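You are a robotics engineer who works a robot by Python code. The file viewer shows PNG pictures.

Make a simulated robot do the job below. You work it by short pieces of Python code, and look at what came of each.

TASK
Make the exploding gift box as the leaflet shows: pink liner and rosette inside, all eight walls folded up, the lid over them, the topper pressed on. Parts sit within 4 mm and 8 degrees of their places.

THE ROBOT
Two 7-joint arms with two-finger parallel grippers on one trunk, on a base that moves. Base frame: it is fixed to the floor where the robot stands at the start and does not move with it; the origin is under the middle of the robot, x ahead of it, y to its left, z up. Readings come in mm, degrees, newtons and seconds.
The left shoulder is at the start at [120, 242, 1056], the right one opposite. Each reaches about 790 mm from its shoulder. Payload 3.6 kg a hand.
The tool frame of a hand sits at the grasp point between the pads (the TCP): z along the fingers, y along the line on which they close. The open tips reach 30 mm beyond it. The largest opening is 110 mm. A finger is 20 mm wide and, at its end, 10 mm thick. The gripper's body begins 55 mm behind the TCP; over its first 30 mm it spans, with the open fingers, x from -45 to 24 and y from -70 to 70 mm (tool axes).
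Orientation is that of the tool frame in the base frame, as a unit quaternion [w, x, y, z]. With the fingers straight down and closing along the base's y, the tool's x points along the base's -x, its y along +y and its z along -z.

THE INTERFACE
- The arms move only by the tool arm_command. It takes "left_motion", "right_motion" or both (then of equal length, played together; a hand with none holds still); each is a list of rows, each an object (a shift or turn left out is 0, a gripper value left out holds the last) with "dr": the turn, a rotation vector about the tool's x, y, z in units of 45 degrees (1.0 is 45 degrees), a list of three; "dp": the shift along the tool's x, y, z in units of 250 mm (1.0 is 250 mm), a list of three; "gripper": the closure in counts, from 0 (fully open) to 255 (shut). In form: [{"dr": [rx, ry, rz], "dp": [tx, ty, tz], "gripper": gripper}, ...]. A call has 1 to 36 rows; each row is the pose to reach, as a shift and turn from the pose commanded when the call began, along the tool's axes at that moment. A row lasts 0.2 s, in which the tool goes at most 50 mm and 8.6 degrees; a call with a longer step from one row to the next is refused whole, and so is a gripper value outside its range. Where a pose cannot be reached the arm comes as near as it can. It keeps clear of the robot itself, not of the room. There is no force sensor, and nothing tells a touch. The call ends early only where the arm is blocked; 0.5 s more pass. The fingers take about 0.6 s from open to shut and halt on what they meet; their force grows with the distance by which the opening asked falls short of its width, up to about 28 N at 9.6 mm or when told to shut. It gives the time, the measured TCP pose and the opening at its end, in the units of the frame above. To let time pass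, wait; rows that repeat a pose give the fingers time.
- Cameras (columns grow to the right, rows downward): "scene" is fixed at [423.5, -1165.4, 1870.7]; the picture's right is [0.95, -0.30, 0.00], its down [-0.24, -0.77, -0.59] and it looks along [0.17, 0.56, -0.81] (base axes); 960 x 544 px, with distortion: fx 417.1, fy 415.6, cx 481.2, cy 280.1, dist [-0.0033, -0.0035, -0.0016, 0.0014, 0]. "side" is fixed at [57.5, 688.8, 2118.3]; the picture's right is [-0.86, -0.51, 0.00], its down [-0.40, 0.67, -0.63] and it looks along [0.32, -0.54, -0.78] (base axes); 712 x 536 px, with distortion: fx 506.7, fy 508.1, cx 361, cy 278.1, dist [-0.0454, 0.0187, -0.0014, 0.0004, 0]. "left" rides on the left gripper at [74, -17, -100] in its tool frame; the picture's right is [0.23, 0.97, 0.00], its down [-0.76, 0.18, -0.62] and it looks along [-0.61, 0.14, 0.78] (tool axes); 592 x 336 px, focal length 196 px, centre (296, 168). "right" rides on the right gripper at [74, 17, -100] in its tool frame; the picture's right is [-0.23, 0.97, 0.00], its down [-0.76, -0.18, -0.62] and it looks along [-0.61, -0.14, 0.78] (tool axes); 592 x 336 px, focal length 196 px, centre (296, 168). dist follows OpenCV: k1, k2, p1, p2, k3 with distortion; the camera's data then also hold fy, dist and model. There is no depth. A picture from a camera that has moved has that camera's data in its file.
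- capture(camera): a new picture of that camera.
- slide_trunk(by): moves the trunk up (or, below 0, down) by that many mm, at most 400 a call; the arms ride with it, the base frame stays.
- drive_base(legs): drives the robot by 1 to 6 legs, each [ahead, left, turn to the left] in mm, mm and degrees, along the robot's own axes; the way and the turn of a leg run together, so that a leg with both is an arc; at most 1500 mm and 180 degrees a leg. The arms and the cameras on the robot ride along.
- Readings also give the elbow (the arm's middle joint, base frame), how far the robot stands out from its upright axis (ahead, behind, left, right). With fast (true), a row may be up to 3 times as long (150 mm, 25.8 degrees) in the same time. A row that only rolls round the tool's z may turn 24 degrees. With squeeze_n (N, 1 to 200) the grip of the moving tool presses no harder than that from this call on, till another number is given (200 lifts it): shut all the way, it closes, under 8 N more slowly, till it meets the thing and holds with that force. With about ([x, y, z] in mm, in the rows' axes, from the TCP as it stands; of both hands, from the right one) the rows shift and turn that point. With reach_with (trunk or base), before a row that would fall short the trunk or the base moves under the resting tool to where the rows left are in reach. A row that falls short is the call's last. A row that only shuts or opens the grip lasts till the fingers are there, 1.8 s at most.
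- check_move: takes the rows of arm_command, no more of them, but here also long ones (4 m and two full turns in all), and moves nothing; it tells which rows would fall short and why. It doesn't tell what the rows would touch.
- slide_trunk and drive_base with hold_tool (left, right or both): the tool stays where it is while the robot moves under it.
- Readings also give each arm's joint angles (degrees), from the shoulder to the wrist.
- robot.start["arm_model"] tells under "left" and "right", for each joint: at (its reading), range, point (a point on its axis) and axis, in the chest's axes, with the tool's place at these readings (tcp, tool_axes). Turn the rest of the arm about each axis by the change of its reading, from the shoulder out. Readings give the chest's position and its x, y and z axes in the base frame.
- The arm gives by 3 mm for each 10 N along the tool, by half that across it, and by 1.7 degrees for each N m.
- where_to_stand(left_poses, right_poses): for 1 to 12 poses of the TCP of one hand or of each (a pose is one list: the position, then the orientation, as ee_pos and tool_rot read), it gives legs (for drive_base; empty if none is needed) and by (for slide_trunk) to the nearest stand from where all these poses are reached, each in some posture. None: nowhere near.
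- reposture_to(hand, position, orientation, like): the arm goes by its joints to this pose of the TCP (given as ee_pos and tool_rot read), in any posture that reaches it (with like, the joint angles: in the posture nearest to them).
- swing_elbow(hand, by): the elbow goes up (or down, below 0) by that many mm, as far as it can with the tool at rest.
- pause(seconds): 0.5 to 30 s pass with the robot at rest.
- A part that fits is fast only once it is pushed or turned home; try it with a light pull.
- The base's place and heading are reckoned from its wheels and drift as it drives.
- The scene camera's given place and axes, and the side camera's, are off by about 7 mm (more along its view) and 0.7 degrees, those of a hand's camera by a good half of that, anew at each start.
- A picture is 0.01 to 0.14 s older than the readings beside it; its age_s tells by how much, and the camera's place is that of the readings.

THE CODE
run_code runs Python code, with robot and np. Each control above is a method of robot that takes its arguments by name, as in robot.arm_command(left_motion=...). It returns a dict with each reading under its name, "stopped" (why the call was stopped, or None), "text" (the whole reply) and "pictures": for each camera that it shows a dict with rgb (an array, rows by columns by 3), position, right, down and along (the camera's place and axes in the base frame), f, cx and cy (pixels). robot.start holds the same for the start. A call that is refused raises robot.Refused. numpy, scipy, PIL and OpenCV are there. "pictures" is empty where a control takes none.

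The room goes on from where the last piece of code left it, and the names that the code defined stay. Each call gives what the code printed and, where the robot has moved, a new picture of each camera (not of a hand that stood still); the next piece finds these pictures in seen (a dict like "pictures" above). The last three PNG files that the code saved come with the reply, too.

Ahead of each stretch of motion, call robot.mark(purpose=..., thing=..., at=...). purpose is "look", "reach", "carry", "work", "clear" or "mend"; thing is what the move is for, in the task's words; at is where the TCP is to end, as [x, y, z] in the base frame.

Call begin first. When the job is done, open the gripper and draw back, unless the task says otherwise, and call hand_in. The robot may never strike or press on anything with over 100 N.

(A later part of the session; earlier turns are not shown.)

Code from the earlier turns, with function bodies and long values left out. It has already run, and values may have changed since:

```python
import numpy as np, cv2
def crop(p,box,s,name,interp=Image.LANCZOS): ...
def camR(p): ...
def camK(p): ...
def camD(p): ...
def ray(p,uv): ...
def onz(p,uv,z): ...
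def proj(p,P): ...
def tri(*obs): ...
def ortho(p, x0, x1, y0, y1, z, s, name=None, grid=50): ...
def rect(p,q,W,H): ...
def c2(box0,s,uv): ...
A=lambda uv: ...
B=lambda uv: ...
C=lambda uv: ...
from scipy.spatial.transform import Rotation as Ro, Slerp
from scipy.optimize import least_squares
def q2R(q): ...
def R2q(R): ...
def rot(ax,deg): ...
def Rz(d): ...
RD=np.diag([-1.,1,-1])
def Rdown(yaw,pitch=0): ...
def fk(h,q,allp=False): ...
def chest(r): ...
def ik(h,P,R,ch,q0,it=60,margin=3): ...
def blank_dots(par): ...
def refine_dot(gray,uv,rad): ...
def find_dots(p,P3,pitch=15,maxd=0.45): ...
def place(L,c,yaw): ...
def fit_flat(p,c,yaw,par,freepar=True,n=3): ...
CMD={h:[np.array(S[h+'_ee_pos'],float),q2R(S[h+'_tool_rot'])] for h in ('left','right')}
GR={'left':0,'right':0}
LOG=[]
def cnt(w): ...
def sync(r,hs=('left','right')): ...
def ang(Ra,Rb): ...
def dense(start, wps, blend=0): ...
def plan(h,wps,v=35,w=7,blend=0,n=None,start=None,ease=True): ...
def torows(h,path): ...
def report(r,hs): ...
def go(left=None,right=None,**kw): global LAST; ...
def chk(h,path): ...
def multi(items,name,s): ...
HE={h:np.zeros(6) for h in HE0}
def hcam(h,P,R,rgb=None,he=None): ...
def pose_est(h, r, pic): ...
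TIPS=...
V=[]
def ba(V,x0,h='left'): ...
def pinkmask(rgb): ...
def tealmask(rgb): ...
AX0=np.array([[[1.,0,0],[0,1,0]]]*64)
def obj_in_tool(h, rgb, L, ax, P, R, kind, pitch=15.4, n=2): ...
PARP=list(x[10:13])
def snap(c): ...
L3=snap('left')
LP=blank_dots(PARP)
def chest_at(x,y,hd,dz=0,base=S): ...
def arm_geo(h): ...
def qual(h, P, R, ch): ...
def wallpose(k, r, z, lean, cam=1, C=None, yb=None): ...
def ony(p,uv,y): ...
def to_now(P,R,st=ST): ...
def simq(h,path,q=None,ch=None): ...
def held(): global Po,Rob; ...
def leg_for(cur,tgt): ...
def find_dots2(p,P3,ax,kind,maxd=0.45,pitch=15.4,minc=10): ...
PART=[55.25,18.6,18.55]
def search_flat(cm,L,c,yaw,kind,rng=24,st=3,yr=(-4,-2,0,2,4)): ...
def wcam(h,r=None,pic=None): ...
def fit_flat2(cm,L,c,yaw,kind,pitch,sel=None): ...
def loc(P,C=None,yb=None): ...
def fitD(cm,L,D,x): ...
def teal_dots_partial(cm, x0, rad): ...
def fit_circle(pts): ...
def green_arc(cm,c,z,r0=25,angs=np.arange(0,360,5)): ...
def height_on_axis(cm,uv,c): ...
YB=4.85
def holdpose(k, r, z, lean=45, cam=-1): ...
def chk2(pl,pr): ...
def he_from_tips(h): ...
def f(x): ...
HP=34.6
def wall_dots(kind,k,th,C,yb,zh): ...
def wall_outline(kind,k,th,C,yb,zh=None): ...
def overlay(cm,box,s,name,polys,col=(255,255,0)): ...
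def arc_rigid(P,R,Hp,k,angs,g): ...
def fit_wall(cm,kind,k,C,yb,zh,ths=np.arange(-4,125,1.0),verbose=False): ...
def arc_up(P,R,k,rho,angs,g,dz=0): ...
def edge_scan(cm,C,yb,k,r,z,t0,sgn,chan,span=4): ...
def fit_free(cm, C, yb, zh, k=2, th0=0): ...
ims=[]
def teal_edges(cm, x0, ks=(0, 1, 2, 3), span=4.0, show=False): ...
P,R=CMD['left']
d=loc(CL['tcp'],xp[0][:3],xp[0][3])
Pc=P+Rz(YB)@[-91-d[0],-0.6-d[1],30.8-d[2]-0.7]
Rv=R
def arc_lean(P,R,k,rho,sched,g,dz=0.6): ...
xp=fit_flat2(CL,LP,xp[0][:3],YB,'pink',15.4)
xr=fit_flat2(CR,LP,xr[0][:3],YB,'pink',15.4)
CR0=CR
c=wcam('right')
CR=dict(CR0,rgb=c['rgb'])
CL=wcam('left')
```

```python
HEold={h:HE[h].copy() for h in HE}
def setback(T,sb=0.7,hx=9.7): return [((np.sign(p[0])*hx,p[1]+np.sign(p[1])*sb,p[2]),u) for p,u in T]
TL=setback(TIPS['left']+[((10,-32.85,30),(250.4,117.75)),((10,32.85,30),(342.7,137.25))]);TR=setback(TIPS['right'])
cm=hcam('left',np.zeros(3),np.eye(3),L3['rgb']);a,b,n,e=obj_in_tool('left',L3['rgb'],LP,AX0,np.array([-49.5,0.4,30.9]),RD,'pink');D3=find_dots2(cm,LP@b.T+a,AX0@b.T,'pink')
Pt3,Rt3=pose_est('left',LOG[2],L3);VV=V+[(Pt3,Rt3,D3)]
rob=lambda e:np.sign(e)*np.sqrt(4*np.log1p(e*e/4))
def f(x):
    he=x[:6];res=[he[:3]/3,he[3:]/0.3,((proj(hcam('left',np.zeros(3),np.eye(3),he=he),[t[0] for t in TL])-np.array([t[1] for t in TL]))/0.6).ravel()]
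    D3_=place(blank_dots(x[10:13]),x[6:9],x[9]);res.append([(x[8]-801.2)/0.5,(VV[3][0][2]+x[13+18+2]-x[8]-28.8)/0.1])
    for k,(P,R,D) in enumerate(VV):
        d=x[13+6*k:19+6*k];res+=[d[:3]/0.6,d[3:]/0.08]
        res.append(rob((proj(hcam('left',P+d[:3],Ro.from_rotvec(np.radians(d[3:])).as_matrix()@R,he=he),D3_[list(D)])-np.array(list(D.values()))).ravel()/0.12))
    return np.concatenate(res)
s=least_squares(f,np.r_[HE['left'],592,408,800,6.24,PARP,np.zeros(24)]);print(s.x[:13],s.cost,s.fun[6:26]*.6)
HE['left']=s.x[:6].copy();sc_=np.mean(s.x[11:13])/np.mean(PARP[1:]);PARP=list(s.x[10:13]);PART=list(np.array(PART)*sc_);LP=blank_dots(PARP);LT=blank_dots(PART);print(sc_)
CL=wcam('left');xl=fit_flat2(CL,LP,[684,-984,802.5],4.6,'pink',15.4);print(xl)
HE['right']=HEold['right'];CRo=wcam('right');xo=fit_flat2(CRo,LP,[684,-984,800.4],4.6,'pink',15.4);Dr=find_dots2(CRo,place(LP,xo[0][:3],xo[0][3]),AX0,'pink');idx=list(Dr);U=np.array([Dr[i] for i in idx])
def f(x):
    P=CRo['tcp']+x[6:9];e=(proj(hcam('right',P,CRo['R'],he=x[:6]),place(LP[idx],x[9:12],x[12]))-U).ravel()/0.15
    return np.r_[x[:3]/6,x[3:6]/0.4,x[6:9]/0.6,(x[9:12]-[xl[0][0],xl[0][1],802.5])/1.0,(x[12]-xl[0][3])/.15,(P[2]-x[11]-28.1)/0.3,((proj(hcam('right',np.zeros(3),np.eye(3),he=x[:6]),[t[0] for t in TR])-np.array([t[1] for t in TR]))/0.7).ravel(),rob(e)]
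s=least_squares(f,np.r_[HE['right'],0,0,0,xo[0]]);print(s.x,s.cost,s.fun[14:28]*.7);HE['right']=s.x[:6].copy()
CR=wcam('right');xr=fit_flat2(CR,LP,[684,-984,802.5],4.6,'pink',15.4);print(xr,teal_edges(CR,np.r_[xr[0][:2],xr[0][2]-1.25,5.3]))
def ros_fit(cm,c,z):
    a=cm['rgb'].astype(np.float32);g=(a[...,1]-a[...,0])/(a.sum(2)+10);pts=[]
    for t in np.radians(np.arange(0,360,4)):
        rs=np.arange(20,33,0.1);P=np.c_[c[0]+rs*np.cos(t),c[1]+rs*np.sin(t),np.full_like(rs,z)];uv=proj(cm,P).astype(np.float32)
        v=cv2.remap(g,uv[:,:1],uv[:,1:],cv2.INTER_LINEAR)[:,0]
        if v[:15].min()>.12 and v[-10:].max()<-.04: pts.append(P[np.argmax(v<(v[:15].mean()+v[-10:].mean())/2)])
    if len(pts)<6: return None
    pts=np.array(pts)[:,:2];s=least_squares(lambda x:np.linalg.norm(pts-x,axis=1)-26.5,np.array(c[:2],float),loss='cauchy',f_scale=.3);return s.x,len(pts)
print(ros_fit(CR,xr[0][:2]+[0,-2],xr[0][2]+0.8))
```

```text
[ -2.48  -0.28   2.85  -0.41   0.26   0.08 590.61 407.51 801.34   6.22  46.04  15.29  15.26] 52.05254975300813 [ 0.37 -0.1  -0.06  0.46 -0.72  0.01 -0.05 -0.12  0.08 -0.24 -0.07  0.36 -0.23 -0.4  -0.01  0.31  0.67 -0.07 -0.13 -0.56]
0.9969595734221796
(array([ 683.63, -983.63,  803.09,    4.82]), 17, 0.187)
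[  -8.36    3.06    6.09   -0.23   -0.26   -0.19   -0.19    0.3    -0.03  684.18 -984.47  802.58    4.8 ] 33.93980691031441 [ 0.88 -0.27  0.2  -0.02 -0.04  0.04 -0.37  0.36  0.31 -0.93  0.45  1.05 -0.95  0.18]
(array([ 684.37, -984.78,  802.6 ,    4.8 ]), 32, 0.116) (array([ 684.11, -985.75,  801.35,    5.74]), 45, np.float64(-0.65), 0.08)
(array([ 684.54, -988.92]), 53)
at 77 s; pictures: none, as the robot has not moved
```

```python
C0=np.array([684.0,-984.2,800.]);YB=4.8
robot.mark(purpose='reach',thing='pink walls',at=wallpose(1,114,1.3,0,1)[0].tolist())
P,R=CMD['left'];Pw,Rw=wallpose(1,115,6,0,1)
pl=plan('left',[(C0+Rz(YB)@[-70,75,58],Rdown(YB-130),cnt(20)),(Pw+[0,0,12],Rw,cnt(20)),(Pw,Rw,cnt(20))],v=25,w=8,blend=20)
Pr_,Rr_=CMD['right'];Pv,Rv_=wallpose(3,115,6,0,-1)
pr=plan('right',[(Pr_+[0,0,12],Rr_,None),(Pv+[0,0,8],Rv_,cnt(20)),(Pv,Rv_,cnt(20))],v=15,w=7,n=len(pl),blend=5)
def scoop_pose(k,th,lean,cam,H=HP,L=68.8,zh=1.9,extra=0,depth=0):
    # inner lower edge of the fingertips on the wall's end; lean>0 leans outward; depth: contact that far up the finger
    t=np.radians(th);a=np.radians(lean);e=np.array([H+(L-extra)*np.cos(t),zh+(L-extra)*np.sin(t)])+0.6*np.array([np.sin(t),-np.cos(t)])
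    up=np.array([np.sin(a),np.cos(a)]);out=np.array([np.cos(a),-np.sin(a)]);c=e-up*depth+out*9.7
    return wallpose(k,c[0],c[1],-lean,cam)
ths=[0,10,30,50,70,90,100,110]
tl=[(*scoop_pose(1,t,0.38*t,1,depth=min(t/8,12)),0) for t in ths];tr=[(*scoop_pose(3,t,0.38*t,-1,depth=min(t/8,12)),0) for t in ths]
print(len(pl),chk2(pl,pr));t=chk2(pl+tl,pr+tr);print(t)
```

```text
14 every row is in reach
every row is in reach
at 77 s; pictures: scene, side
```

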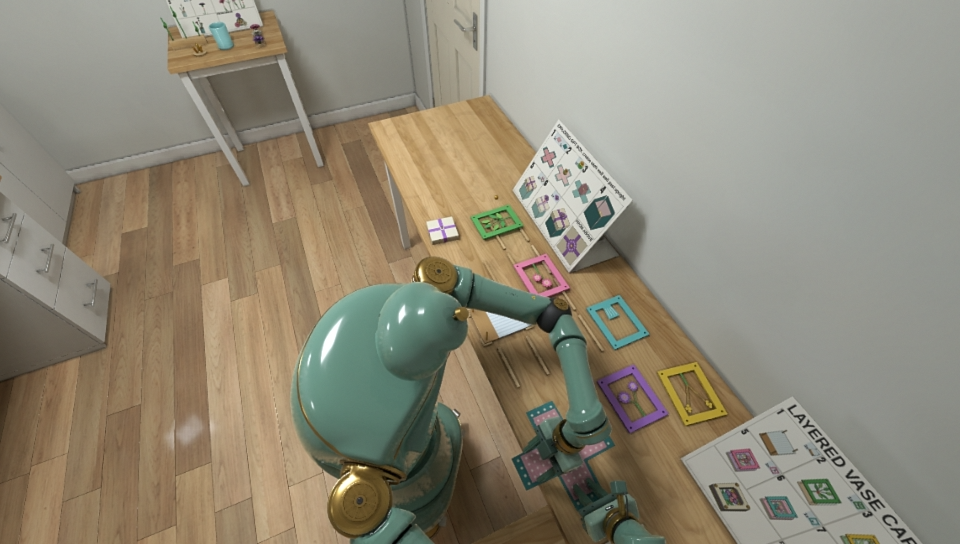

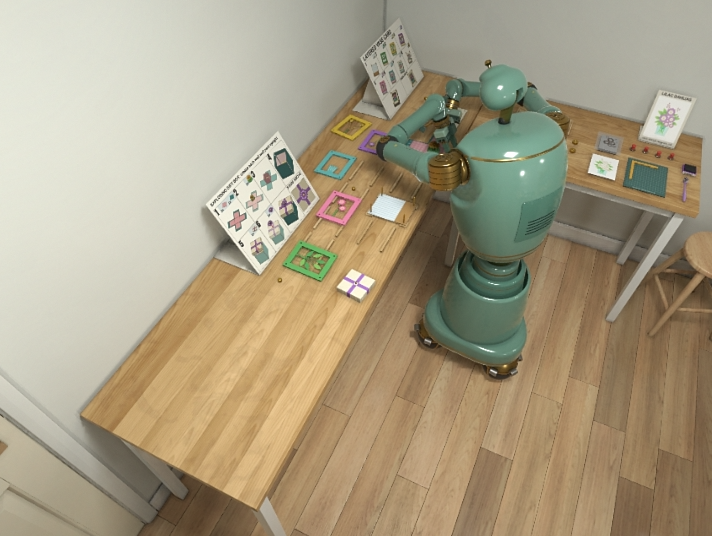

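```python
r=go(left=pl,right=pr)
def look(sel=None,guess=None):
    global CL,CR,xl,xr
    CL=wcam('left');CR=wcam('right');g=guess if guess is not None else np.r_[C0[:2],802.55,YB]
    xl=fit_flat2(CL,LP,g[:3],g[3],'pink',15.4,sel=sel);xr=fit_flat2(CR,LP,g[:3],g[3],'pink',15.4,sel=sel)
    print('L',xl,'tip',loc(CL['tcp']+CL['R'][:,2]*30,xl[0][:3],xl[0][3]));print('R',xr,'tip',loc(CR['tcp']+CR['R'][:,2]*30,xr[0][:3],xr[0][3]))
look()
crop(CL,(130,40,440,220),4.5,'a.png');crop(CR,(130,0,440,200),4.5,'b.png')
```

```text
left t 80.4 pos [ 675.  -869.5  836.2] err [0.62 0.1  0.2 ] rot err [0.08 0.08 0.14] w 19.5 q [110.6, 28.2, -100.4, 120.1, 118.6, -97.1, 65.7]
right t 80.4 pos [  693.7 -1098.    837.6] err [0.08 0.8  1.6 ] rot err [ 0.09 -0.24 -0.02] w 24.2 q [114.2, 25.9, -106.2, 92.3, -110.7, 91.7, -87.2]
L (array([ 684.85, -985.1 ,  802.1 ,    4.38]), 5, 0.022) tip [ -0.75 115.45   4.06]
R (array([ 684.35, -983.91,  803.59,    4.74]), 13, 0.082) tip [   0.04 -114.85    3.74]
at 80 s; pictures: scene, right, left, side, a.png, b.png
```

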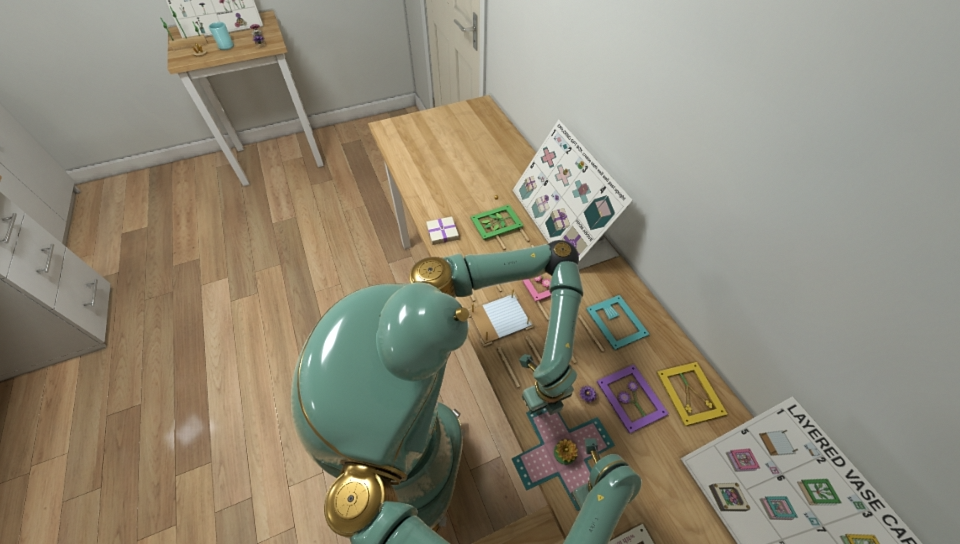

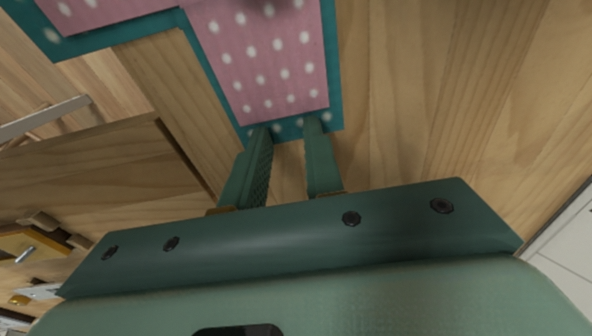

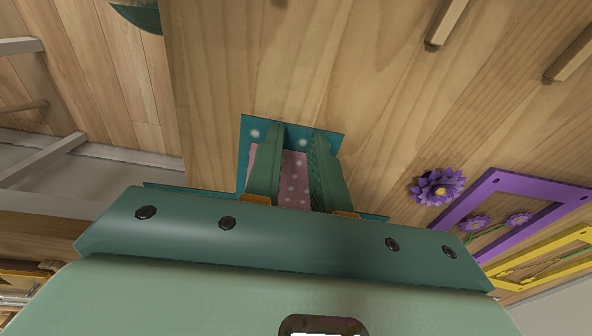

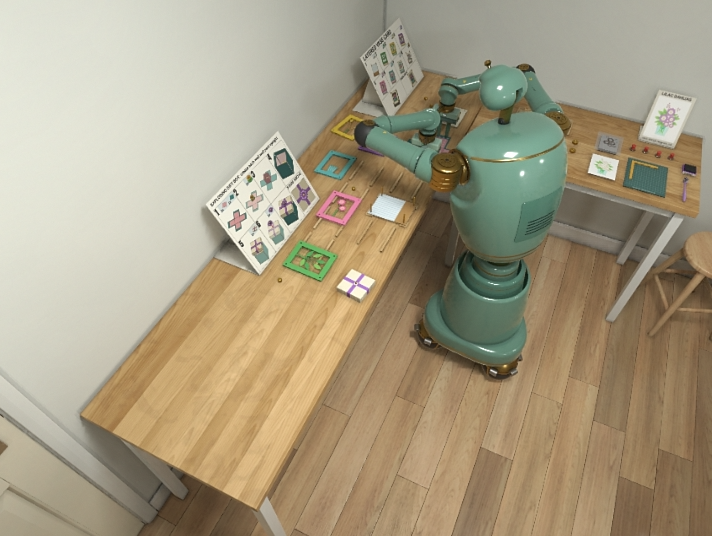

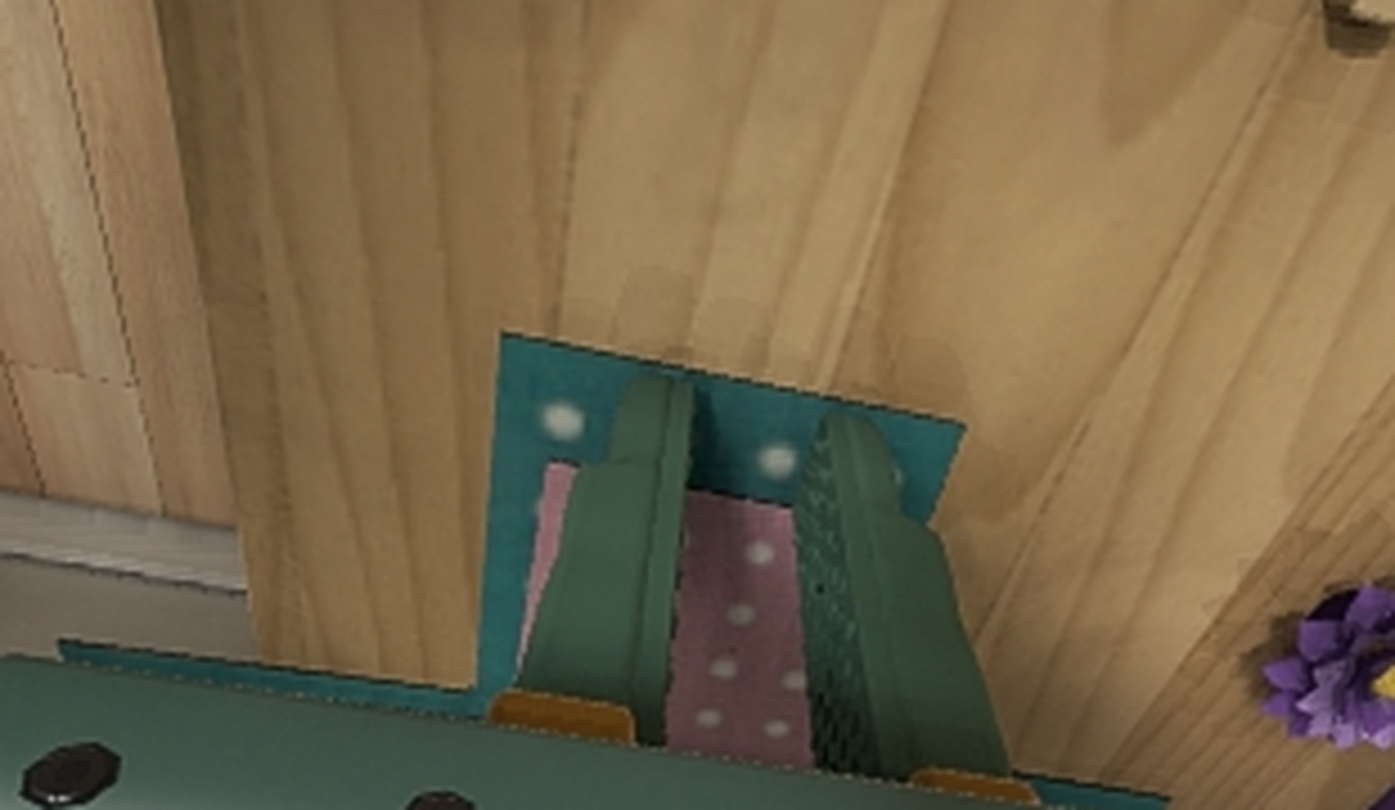

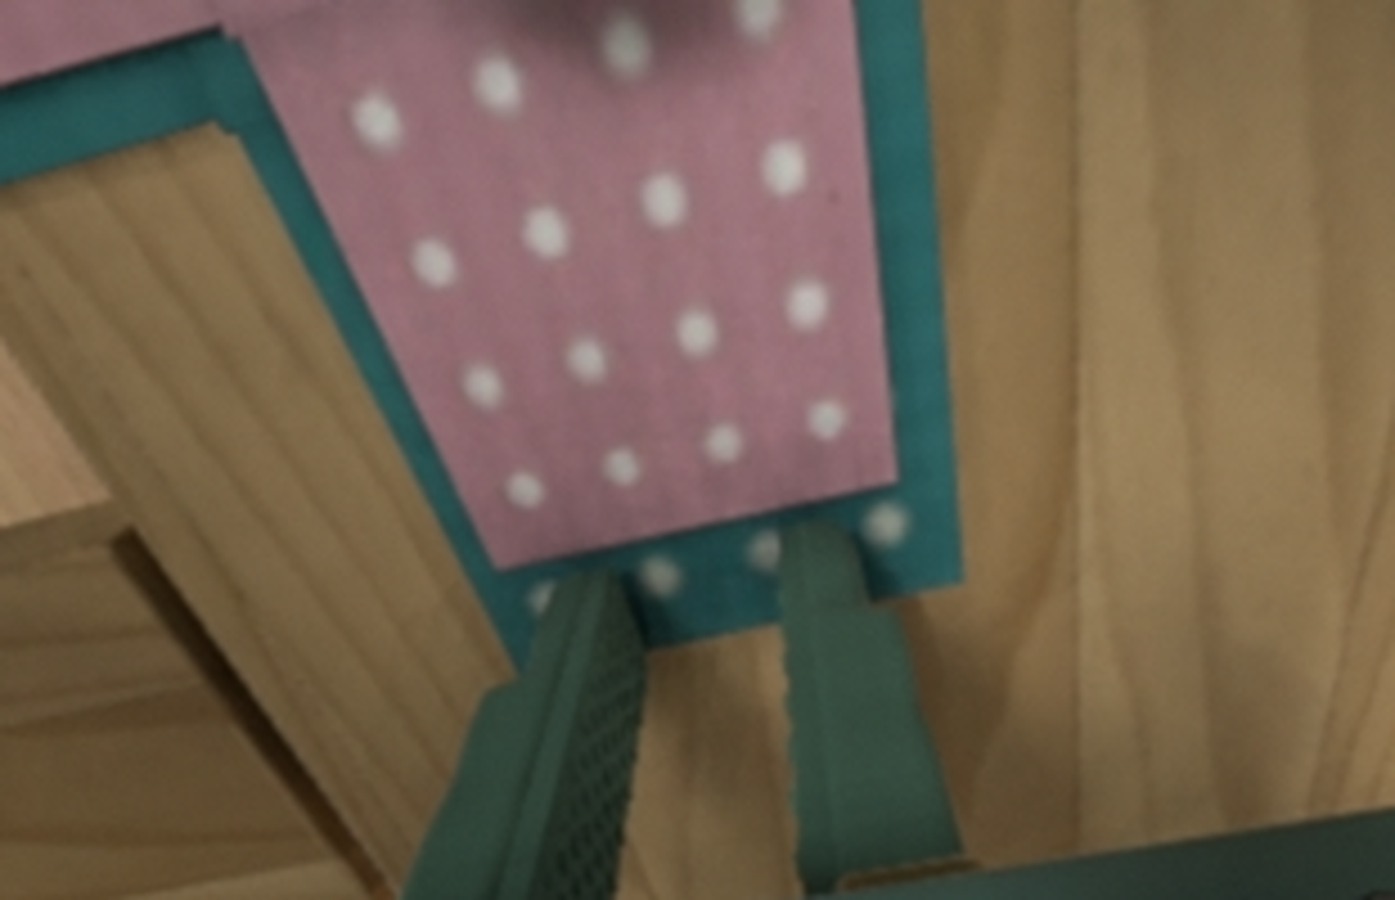

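```python
print([loc(onz(CR,c2((130,0),4.5,u),xr[0][2]),xr[0][:3],xr[0][3]) for u in [(495,571),(897,483)]],[loc(onz(CL,c2((130,40),4.5,u),xl[0][2]),xl[0][:3],xl[0][3]) for u in [(547,462),(790,510)]])
robot.mark(purpose='work',thing='pink walls',at=wallpose(1,22,60,-40,1)[0].tolist())
OFF={}
def set_off(h,cm,x,ztop):
    # command offset such that nominal box-frame poses land right by the camera's measure
    tipl=loc(cm['tcp']+cm['R'][:,2]*30,x[:3],x[3]);P,R=CMD[h]
    OFF[h]=(P+R[:,2]*30)-(C0+Rz(YB)@(tipl+[0,0,ztop]));print(h,'off',OFF[h])
set_off('left',CL,xl[0],2.5);set_off('right',CR,xr[0],2.5)
def sp(h,k,cam,th,lean,extra,depth=0,dz=0,g=None,**kw):
    P,R=scoop_pose(k,th,lean,cam,extra=extra,depth=depth,**kw);return (P+OFF[h]+[0,0,dz],R,GR[h] if g is None else g)
HANDS=[('left',1,1),('right',3,-1)]
def both(steps,**kw): return {h:[sp(h,k,cam,*s,**kw) for s in steps] for h,k,cam in HANDS}
r=go(**both([(0,0,-0.9,0,2),(0,0,-0.9,0,-0.6),(0,0,-0.9,0,-0.6),(0,0,1.0,0,-0.5),(0,0,1.0,0,-0.5)]))
look();CR0=CR;xr0=xr
r=go(**both([(1.5,0,1.0),(3.5,0,1.0),(6,0,1.0),(8,0,1.0)]))
CL=wcam('left');CR=wcam('right');print(fit_wall(CR,'pink',3,C0,YB,802.55))
crop(CL,(130,40,440,220),4.5,'a.png');crop(CR,(130,0,440,200),4.5,'b.png')
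ortho(snap('scene'),540,850,-1140,-820,801,3,'c.png')
```

```text
[array([ -32.53, -103.5 ,    0.  ]), array([  31.47, -103.64,    0.  ])] [array([-32.85, 102.57,   0.  ]), array([ 10.52, 102.58,   0.  ])]
left off [ 0.78 -0.39 -0.56]
right off [-0.03 -0.15 -0.24]
left t 81.6 pos [ 676.6 -872.1  831.4] err [1.2  0.78 1.16] rot err [ 0.24  0.09 -0.02] w 19.5 q [110.0, 27.8, -100.6, 119.3, 118.1, -96.9, 65.2]
right t 81.6 pos [  694.9 -1097.5   831.2] err [ 1.55 -1.45  0.64] rot err [-0.07 -0.25 -0.02] w 21.4 q [113.6, 25.5, -106.4, 92.2, -111.1, 91.4, -86.6]
L (array([ 685.7 , -984.89,  802.1 ,    4.52]), 5, 0.047) tip [ -0.01 113.24  -0.47]
R (array([ 685.09, -985.1 ,  802.64,    4.9 ]), 14, 0.114) tip [  -0.59 -113.1    -0.98]
left t 83.1 pos [ 675.6 -872.3  841.4] err [0.15 1.15 1.22] rot err [ 0.08  0.08 -0.02] w 19.5 q [111.3, 27.7, -100.2, 119.4, 119.7, -97.2, 65.5]
right t 83.1 pos [  694.5 -1094.6   842.1] err [1.19 0.88 1.6 ] rot err [ 0.08 -0.08 -0.02] w 21.3 q [114.7, 25.4, -106.0, 92.3, -110.4, 92.4, -87.0]
(np.float64(1.1), 14, 1.13)
at 83 s; pictures: scene, right, left, side, a.png, b.png, c.png
```

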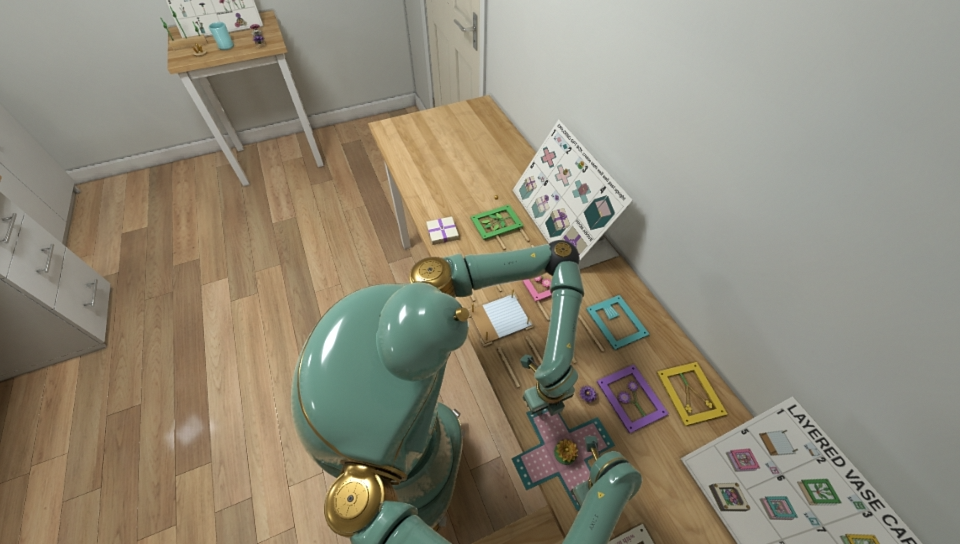

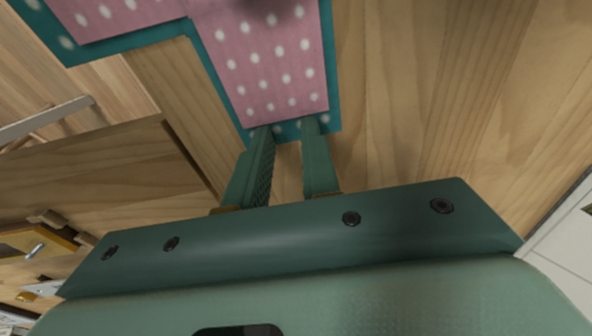

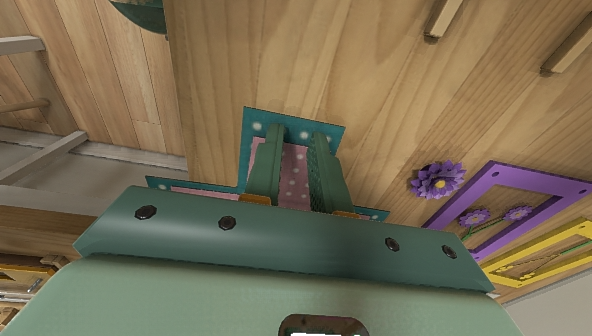

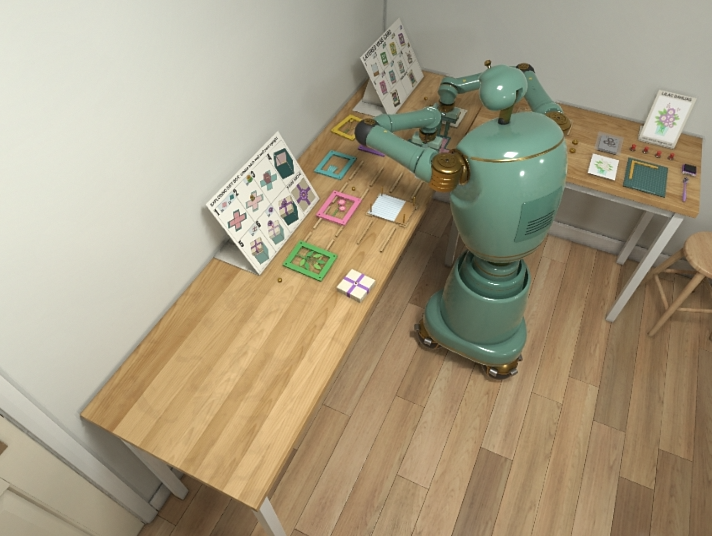

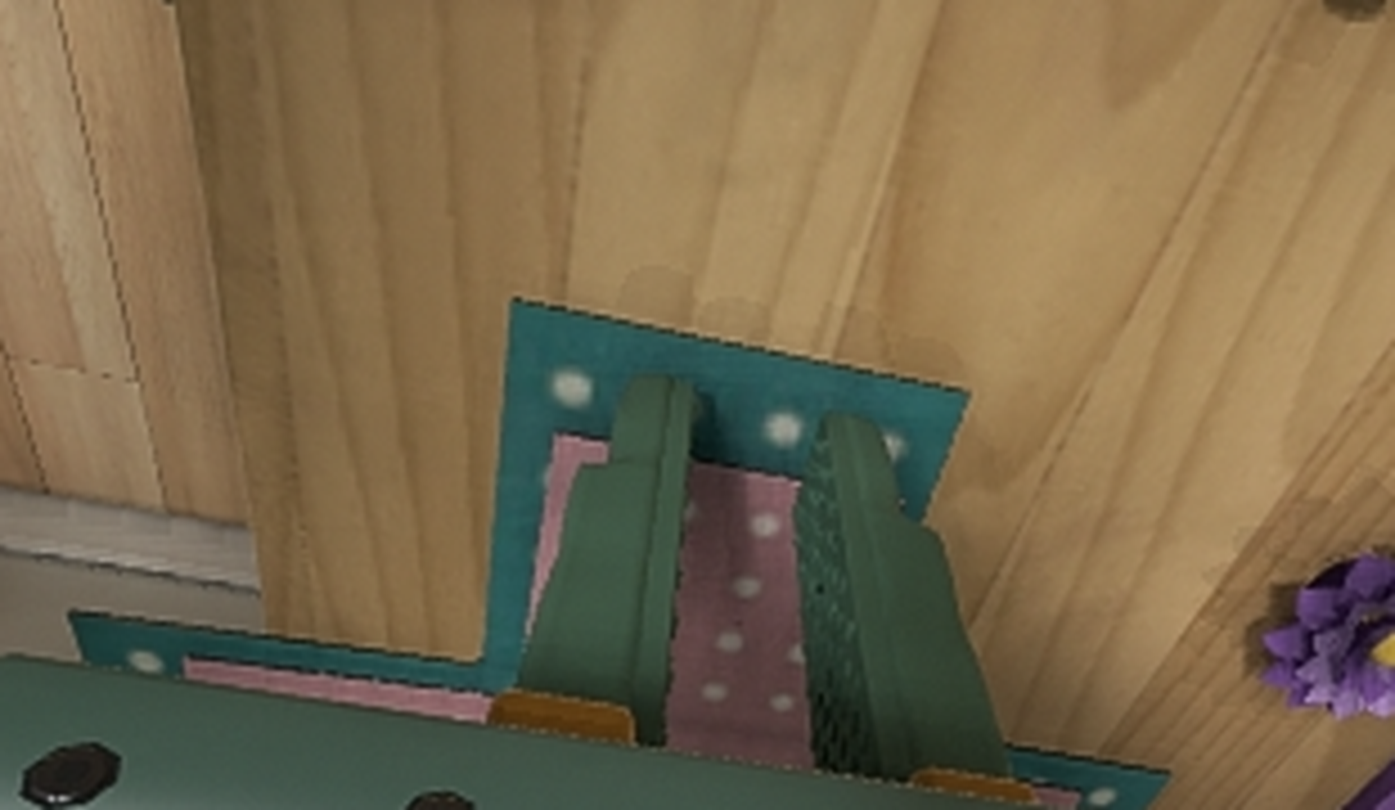

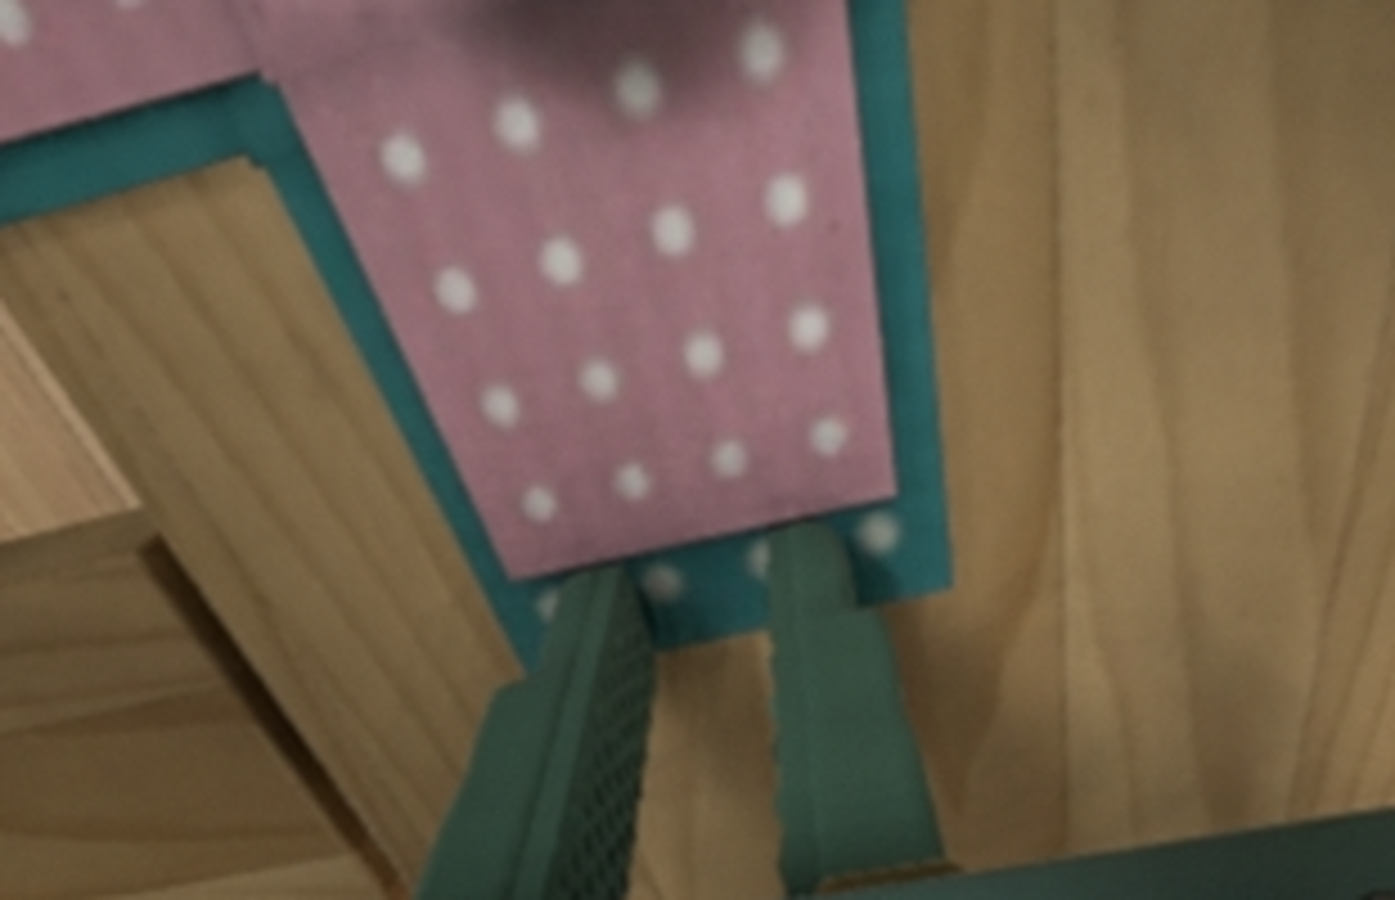

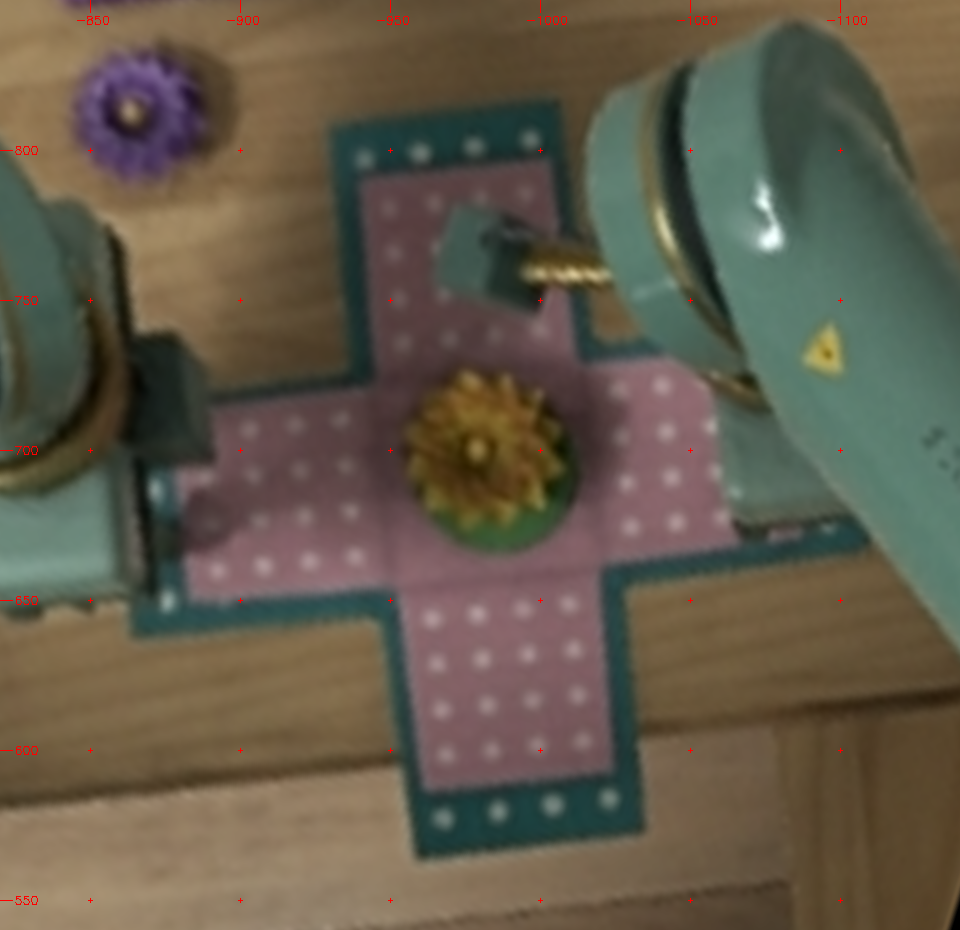

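```python
look()
for cm,x in ((CL,xl),(CR,xr)): print(teal_edges(cm,np.r_[x[0][:2],x[0][2]-1.25,5.6]))
for q in LOG[-3:]: print(q['time'],q['left_ee_pos'],q['right_ee_pos'],q['chest position'])
multi([(CR0,(235,100,335,150)),],'a.png',14)
scn=snap('scene');print(fit_flat2(scn,LP,[692.6,-980.6,797],6,'pink',15.4),teal_edges(scn,[692,-981,796,6.5],span=6))
```

```text
L (array([ 685.43, -985.36,  802.07,    4.72]), 5, 0.042) tip [ -0.9  112.43   9.12]
R (array([ 685.29, -984.32,  803.72,    4.89]), 14, 0.108) tip [   0.1  -110.87    8.18]
(array([ 683.99, -984.4 ,  800.82,    5.61]), 34, np.float64(-0.01), 0.08)
(array([ 685.03, -985.32,  802.47,    5.29]), 41, np.float64(-0.71), 0.15)
80.4 [675.0, -869.5, 836.2] [693.7, -1098.0, 837.6] [352.2, -774.7, 1061.9]
81.6 [676.6, -872.1, 831.4] [694.9, -1097.5, 831.2] [351.7, -774.7, 1062.0]
83.1 [675.6, -872.3, 841.4] [694.5, -1094.6, 842.1] [352.2, -774.7, 1061.9]
(array([ 692.23, -981.8 ,  800.56,    5.99]), 44, 0.05) (array([ 692.84, -980.9 ,  796.  ,    6.66]), 7, np.float64(-0.0), 0.05)
at 83 s; pictures: a.png
```

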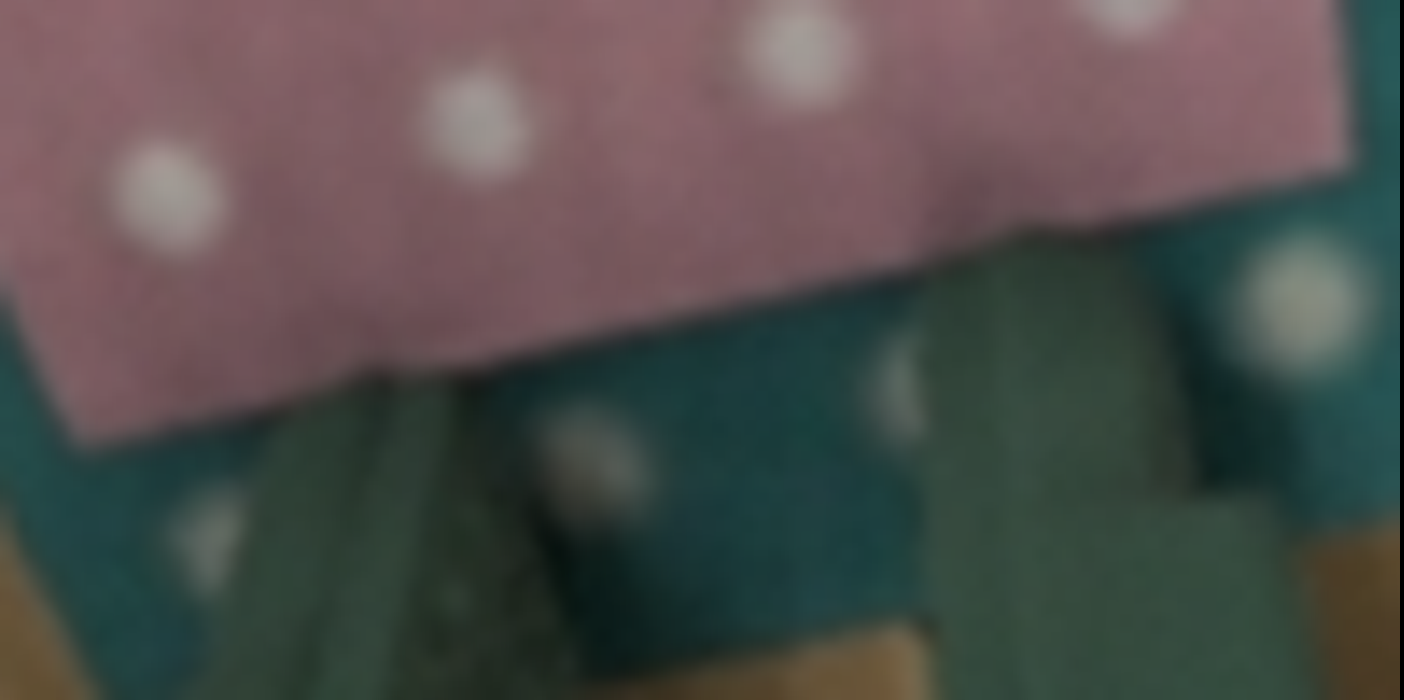

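```python
robot.mark(purpose='mend',thing='pink walls',at=wallpose(1,114,1.3,0,1)[0].tolist())
set_off('left',CL,xl[0],2.5);set_off('right',CR,xr[0],2.5)
r=go(**both([(0,0,-1.0,0,4),(0,0,-1.0,0,0),(0,0,-1.0,0,-1.0),(0,0,-1.0,0,-1.0),(0,0,1.6,0,-0.8),(0,0,1.6,0,-0.8)]))
look();CR0=CR;xr0=xr
r=go(**both([(0,0,1.6,0,0.2),(1.5,0,1.6),(3,0,1.6)]))
CL=wcam('left');CR=wcam('right');print(fit_free(CR,xr0[0],xr0[0][3],xr0[0][2],3))
multi([(CR0,(225,90,345,160)),(CR,(225,90,345,160))],'a.png',6.5);crop(CL,(130,40,440,220),4.5,'b.png')
```

```text
left off [ 1.75 -1.22 -1.44]
right off [-0.07 -0.81 -0.18]
left t 84.8 pos [ 676.9 -872.3  831.5] err [0.48 2.01 2.44] rot err [0.49 0.02 0.14] w 19.7 q [110.2, 27.5, -100.8, 118.9, 118.3, -96.9, 65.2]
right t 84.8 pos [  694.3 -1096.7   832.1] err [ 1.04 -0.59  1.78] rot err [-0.8  -0.2  -0.18] w 19.8 q [113.8, 25.4, -106.6, 92.2, -111.5, 91.4, -86.2]
L (array([ 685.72, -985.47,  801.61,    4.79]), 5, 0.019) tip [  0.47 113.63  -0.22]
R (array([ 685.16, -984.37,  803.98,    5.11]), 14, 0.114) tip [  -1.23 -113.13   -1.62]
left t 85.7 pos [ 675.7 -872.   833.9] err [-0.73  2.37  0.52] rot err [0.56 0.1  0.14] w 19.7 q [110.6, 27.4, -100.7, 118.9, 118.8, -97.0, 65.3]
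right t 85.7 pos [  694.1 -1097.2   834.6] err [ 0.84 -1.15 -0.04] rot err [-0.64 -0.19 -0.18] w 19.9 q [114.2, 25.5, -106.5, 92.4, -111.3, 91.8, -86.4]
(array([ 3.61, -0.48, -1.02, -1.35,  0.09]), 13)
at 86 s; pictures: scene, right, left, side, a.png, b.png
```

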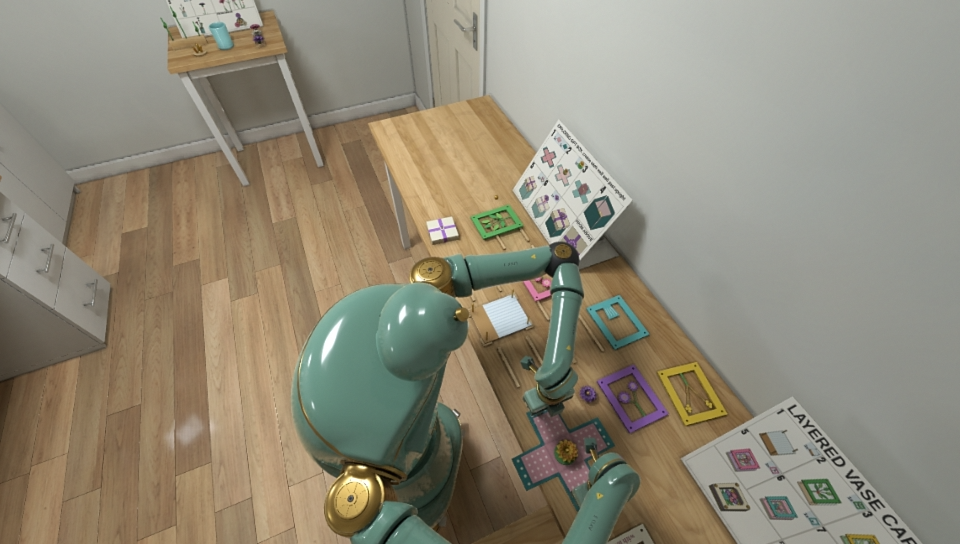

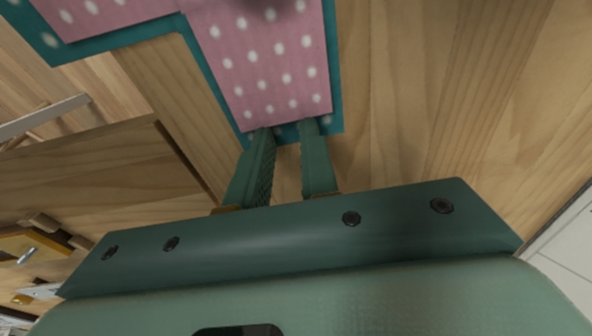

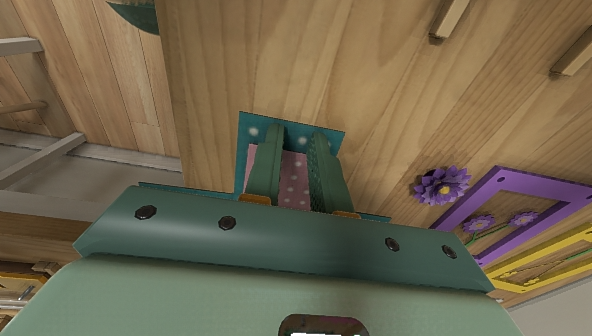

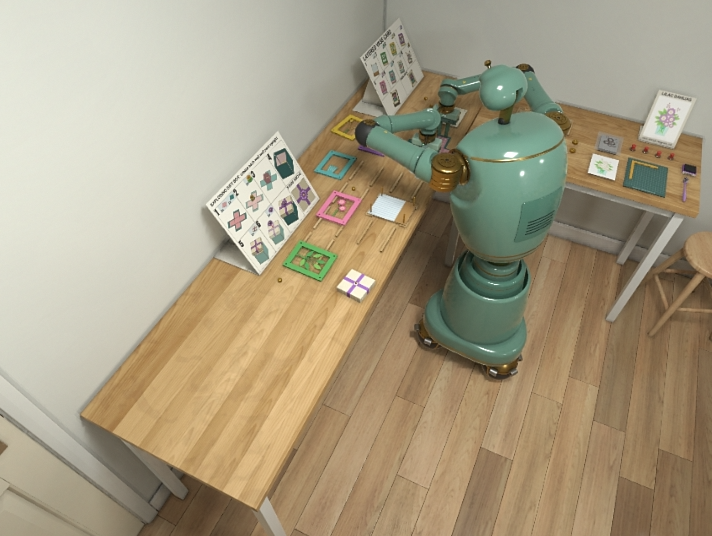

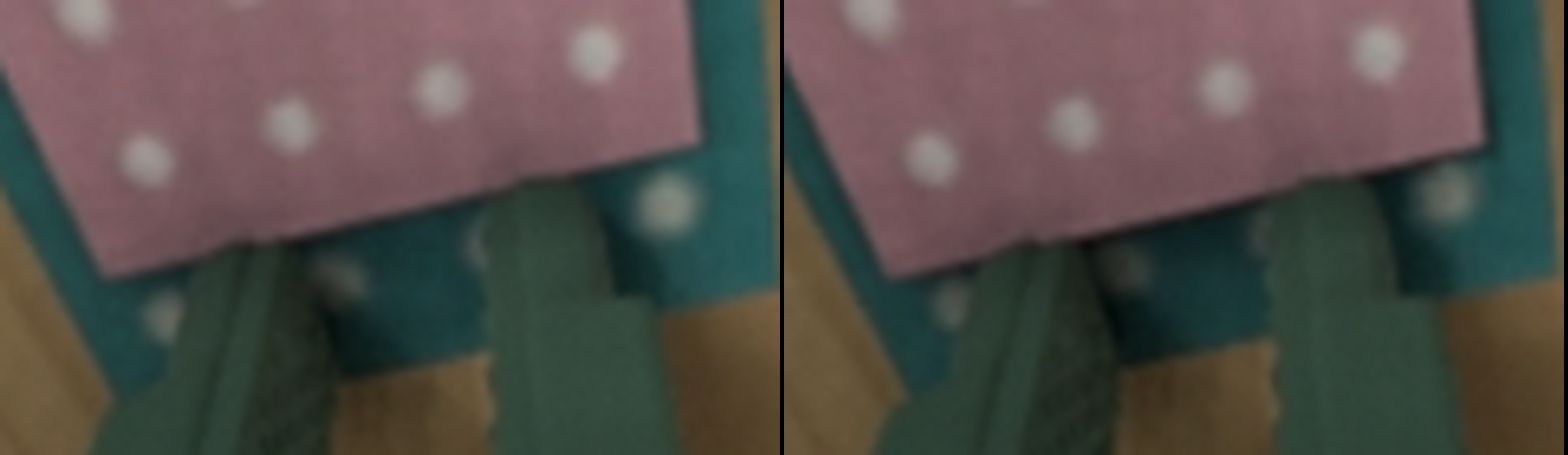

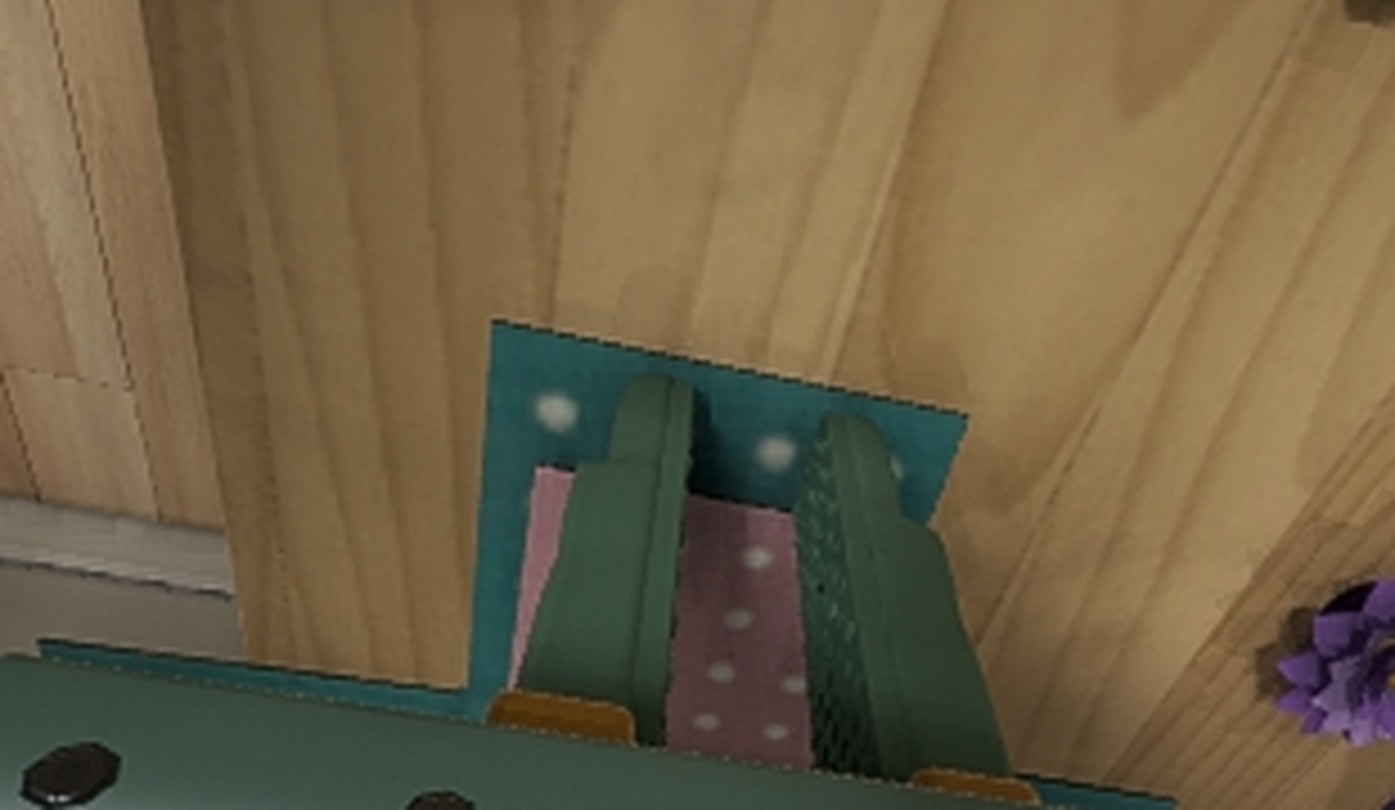

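```python
robot.mark(purpose='work',thing='pink walls',at=wallpose(1,22,60,-40,1)[0].tolist())
r=go(**both([(5,0,1.7),(8,0,1.8),(11,0,1.8),(14,0,1.8)]))
CL=wcam('left');CR1=CR;CR=wcam('right');print(fit_free(CR,xr0[0],xr0[0][3],xr0[0][2],3))
multi([(CR1,(225,90,345,160)),(CR,(225,90,345,160))],'a.png',6.5);crop(CL,(130,40,440,220),4.5,'b.png')
```

```text
left t 87.0 pos [ 675.9 -875.7  846.4] err [-0.69  0.65  0.31] rot err [ 0.32  0.01 -0.02] w 19.5 q [112.3, 27.4, -100.1, 118.8, 121.1, -97.6, 65.1]
right t 87.0 pos [  692.1 -1093.8   847.1] err [-0.99  0.28 -0.25] rot err [-0.48 -0.18 -0.02] w 19.8 q [115.6, 25.5, -106.1, 92.8, -110.4, 93.0, -86.8]
(array([15.33, -0.88, -0.98, -1.45, -0.25]), 14)
at 87 s; pictures: scene, right, left, side, a.png, b.png
```

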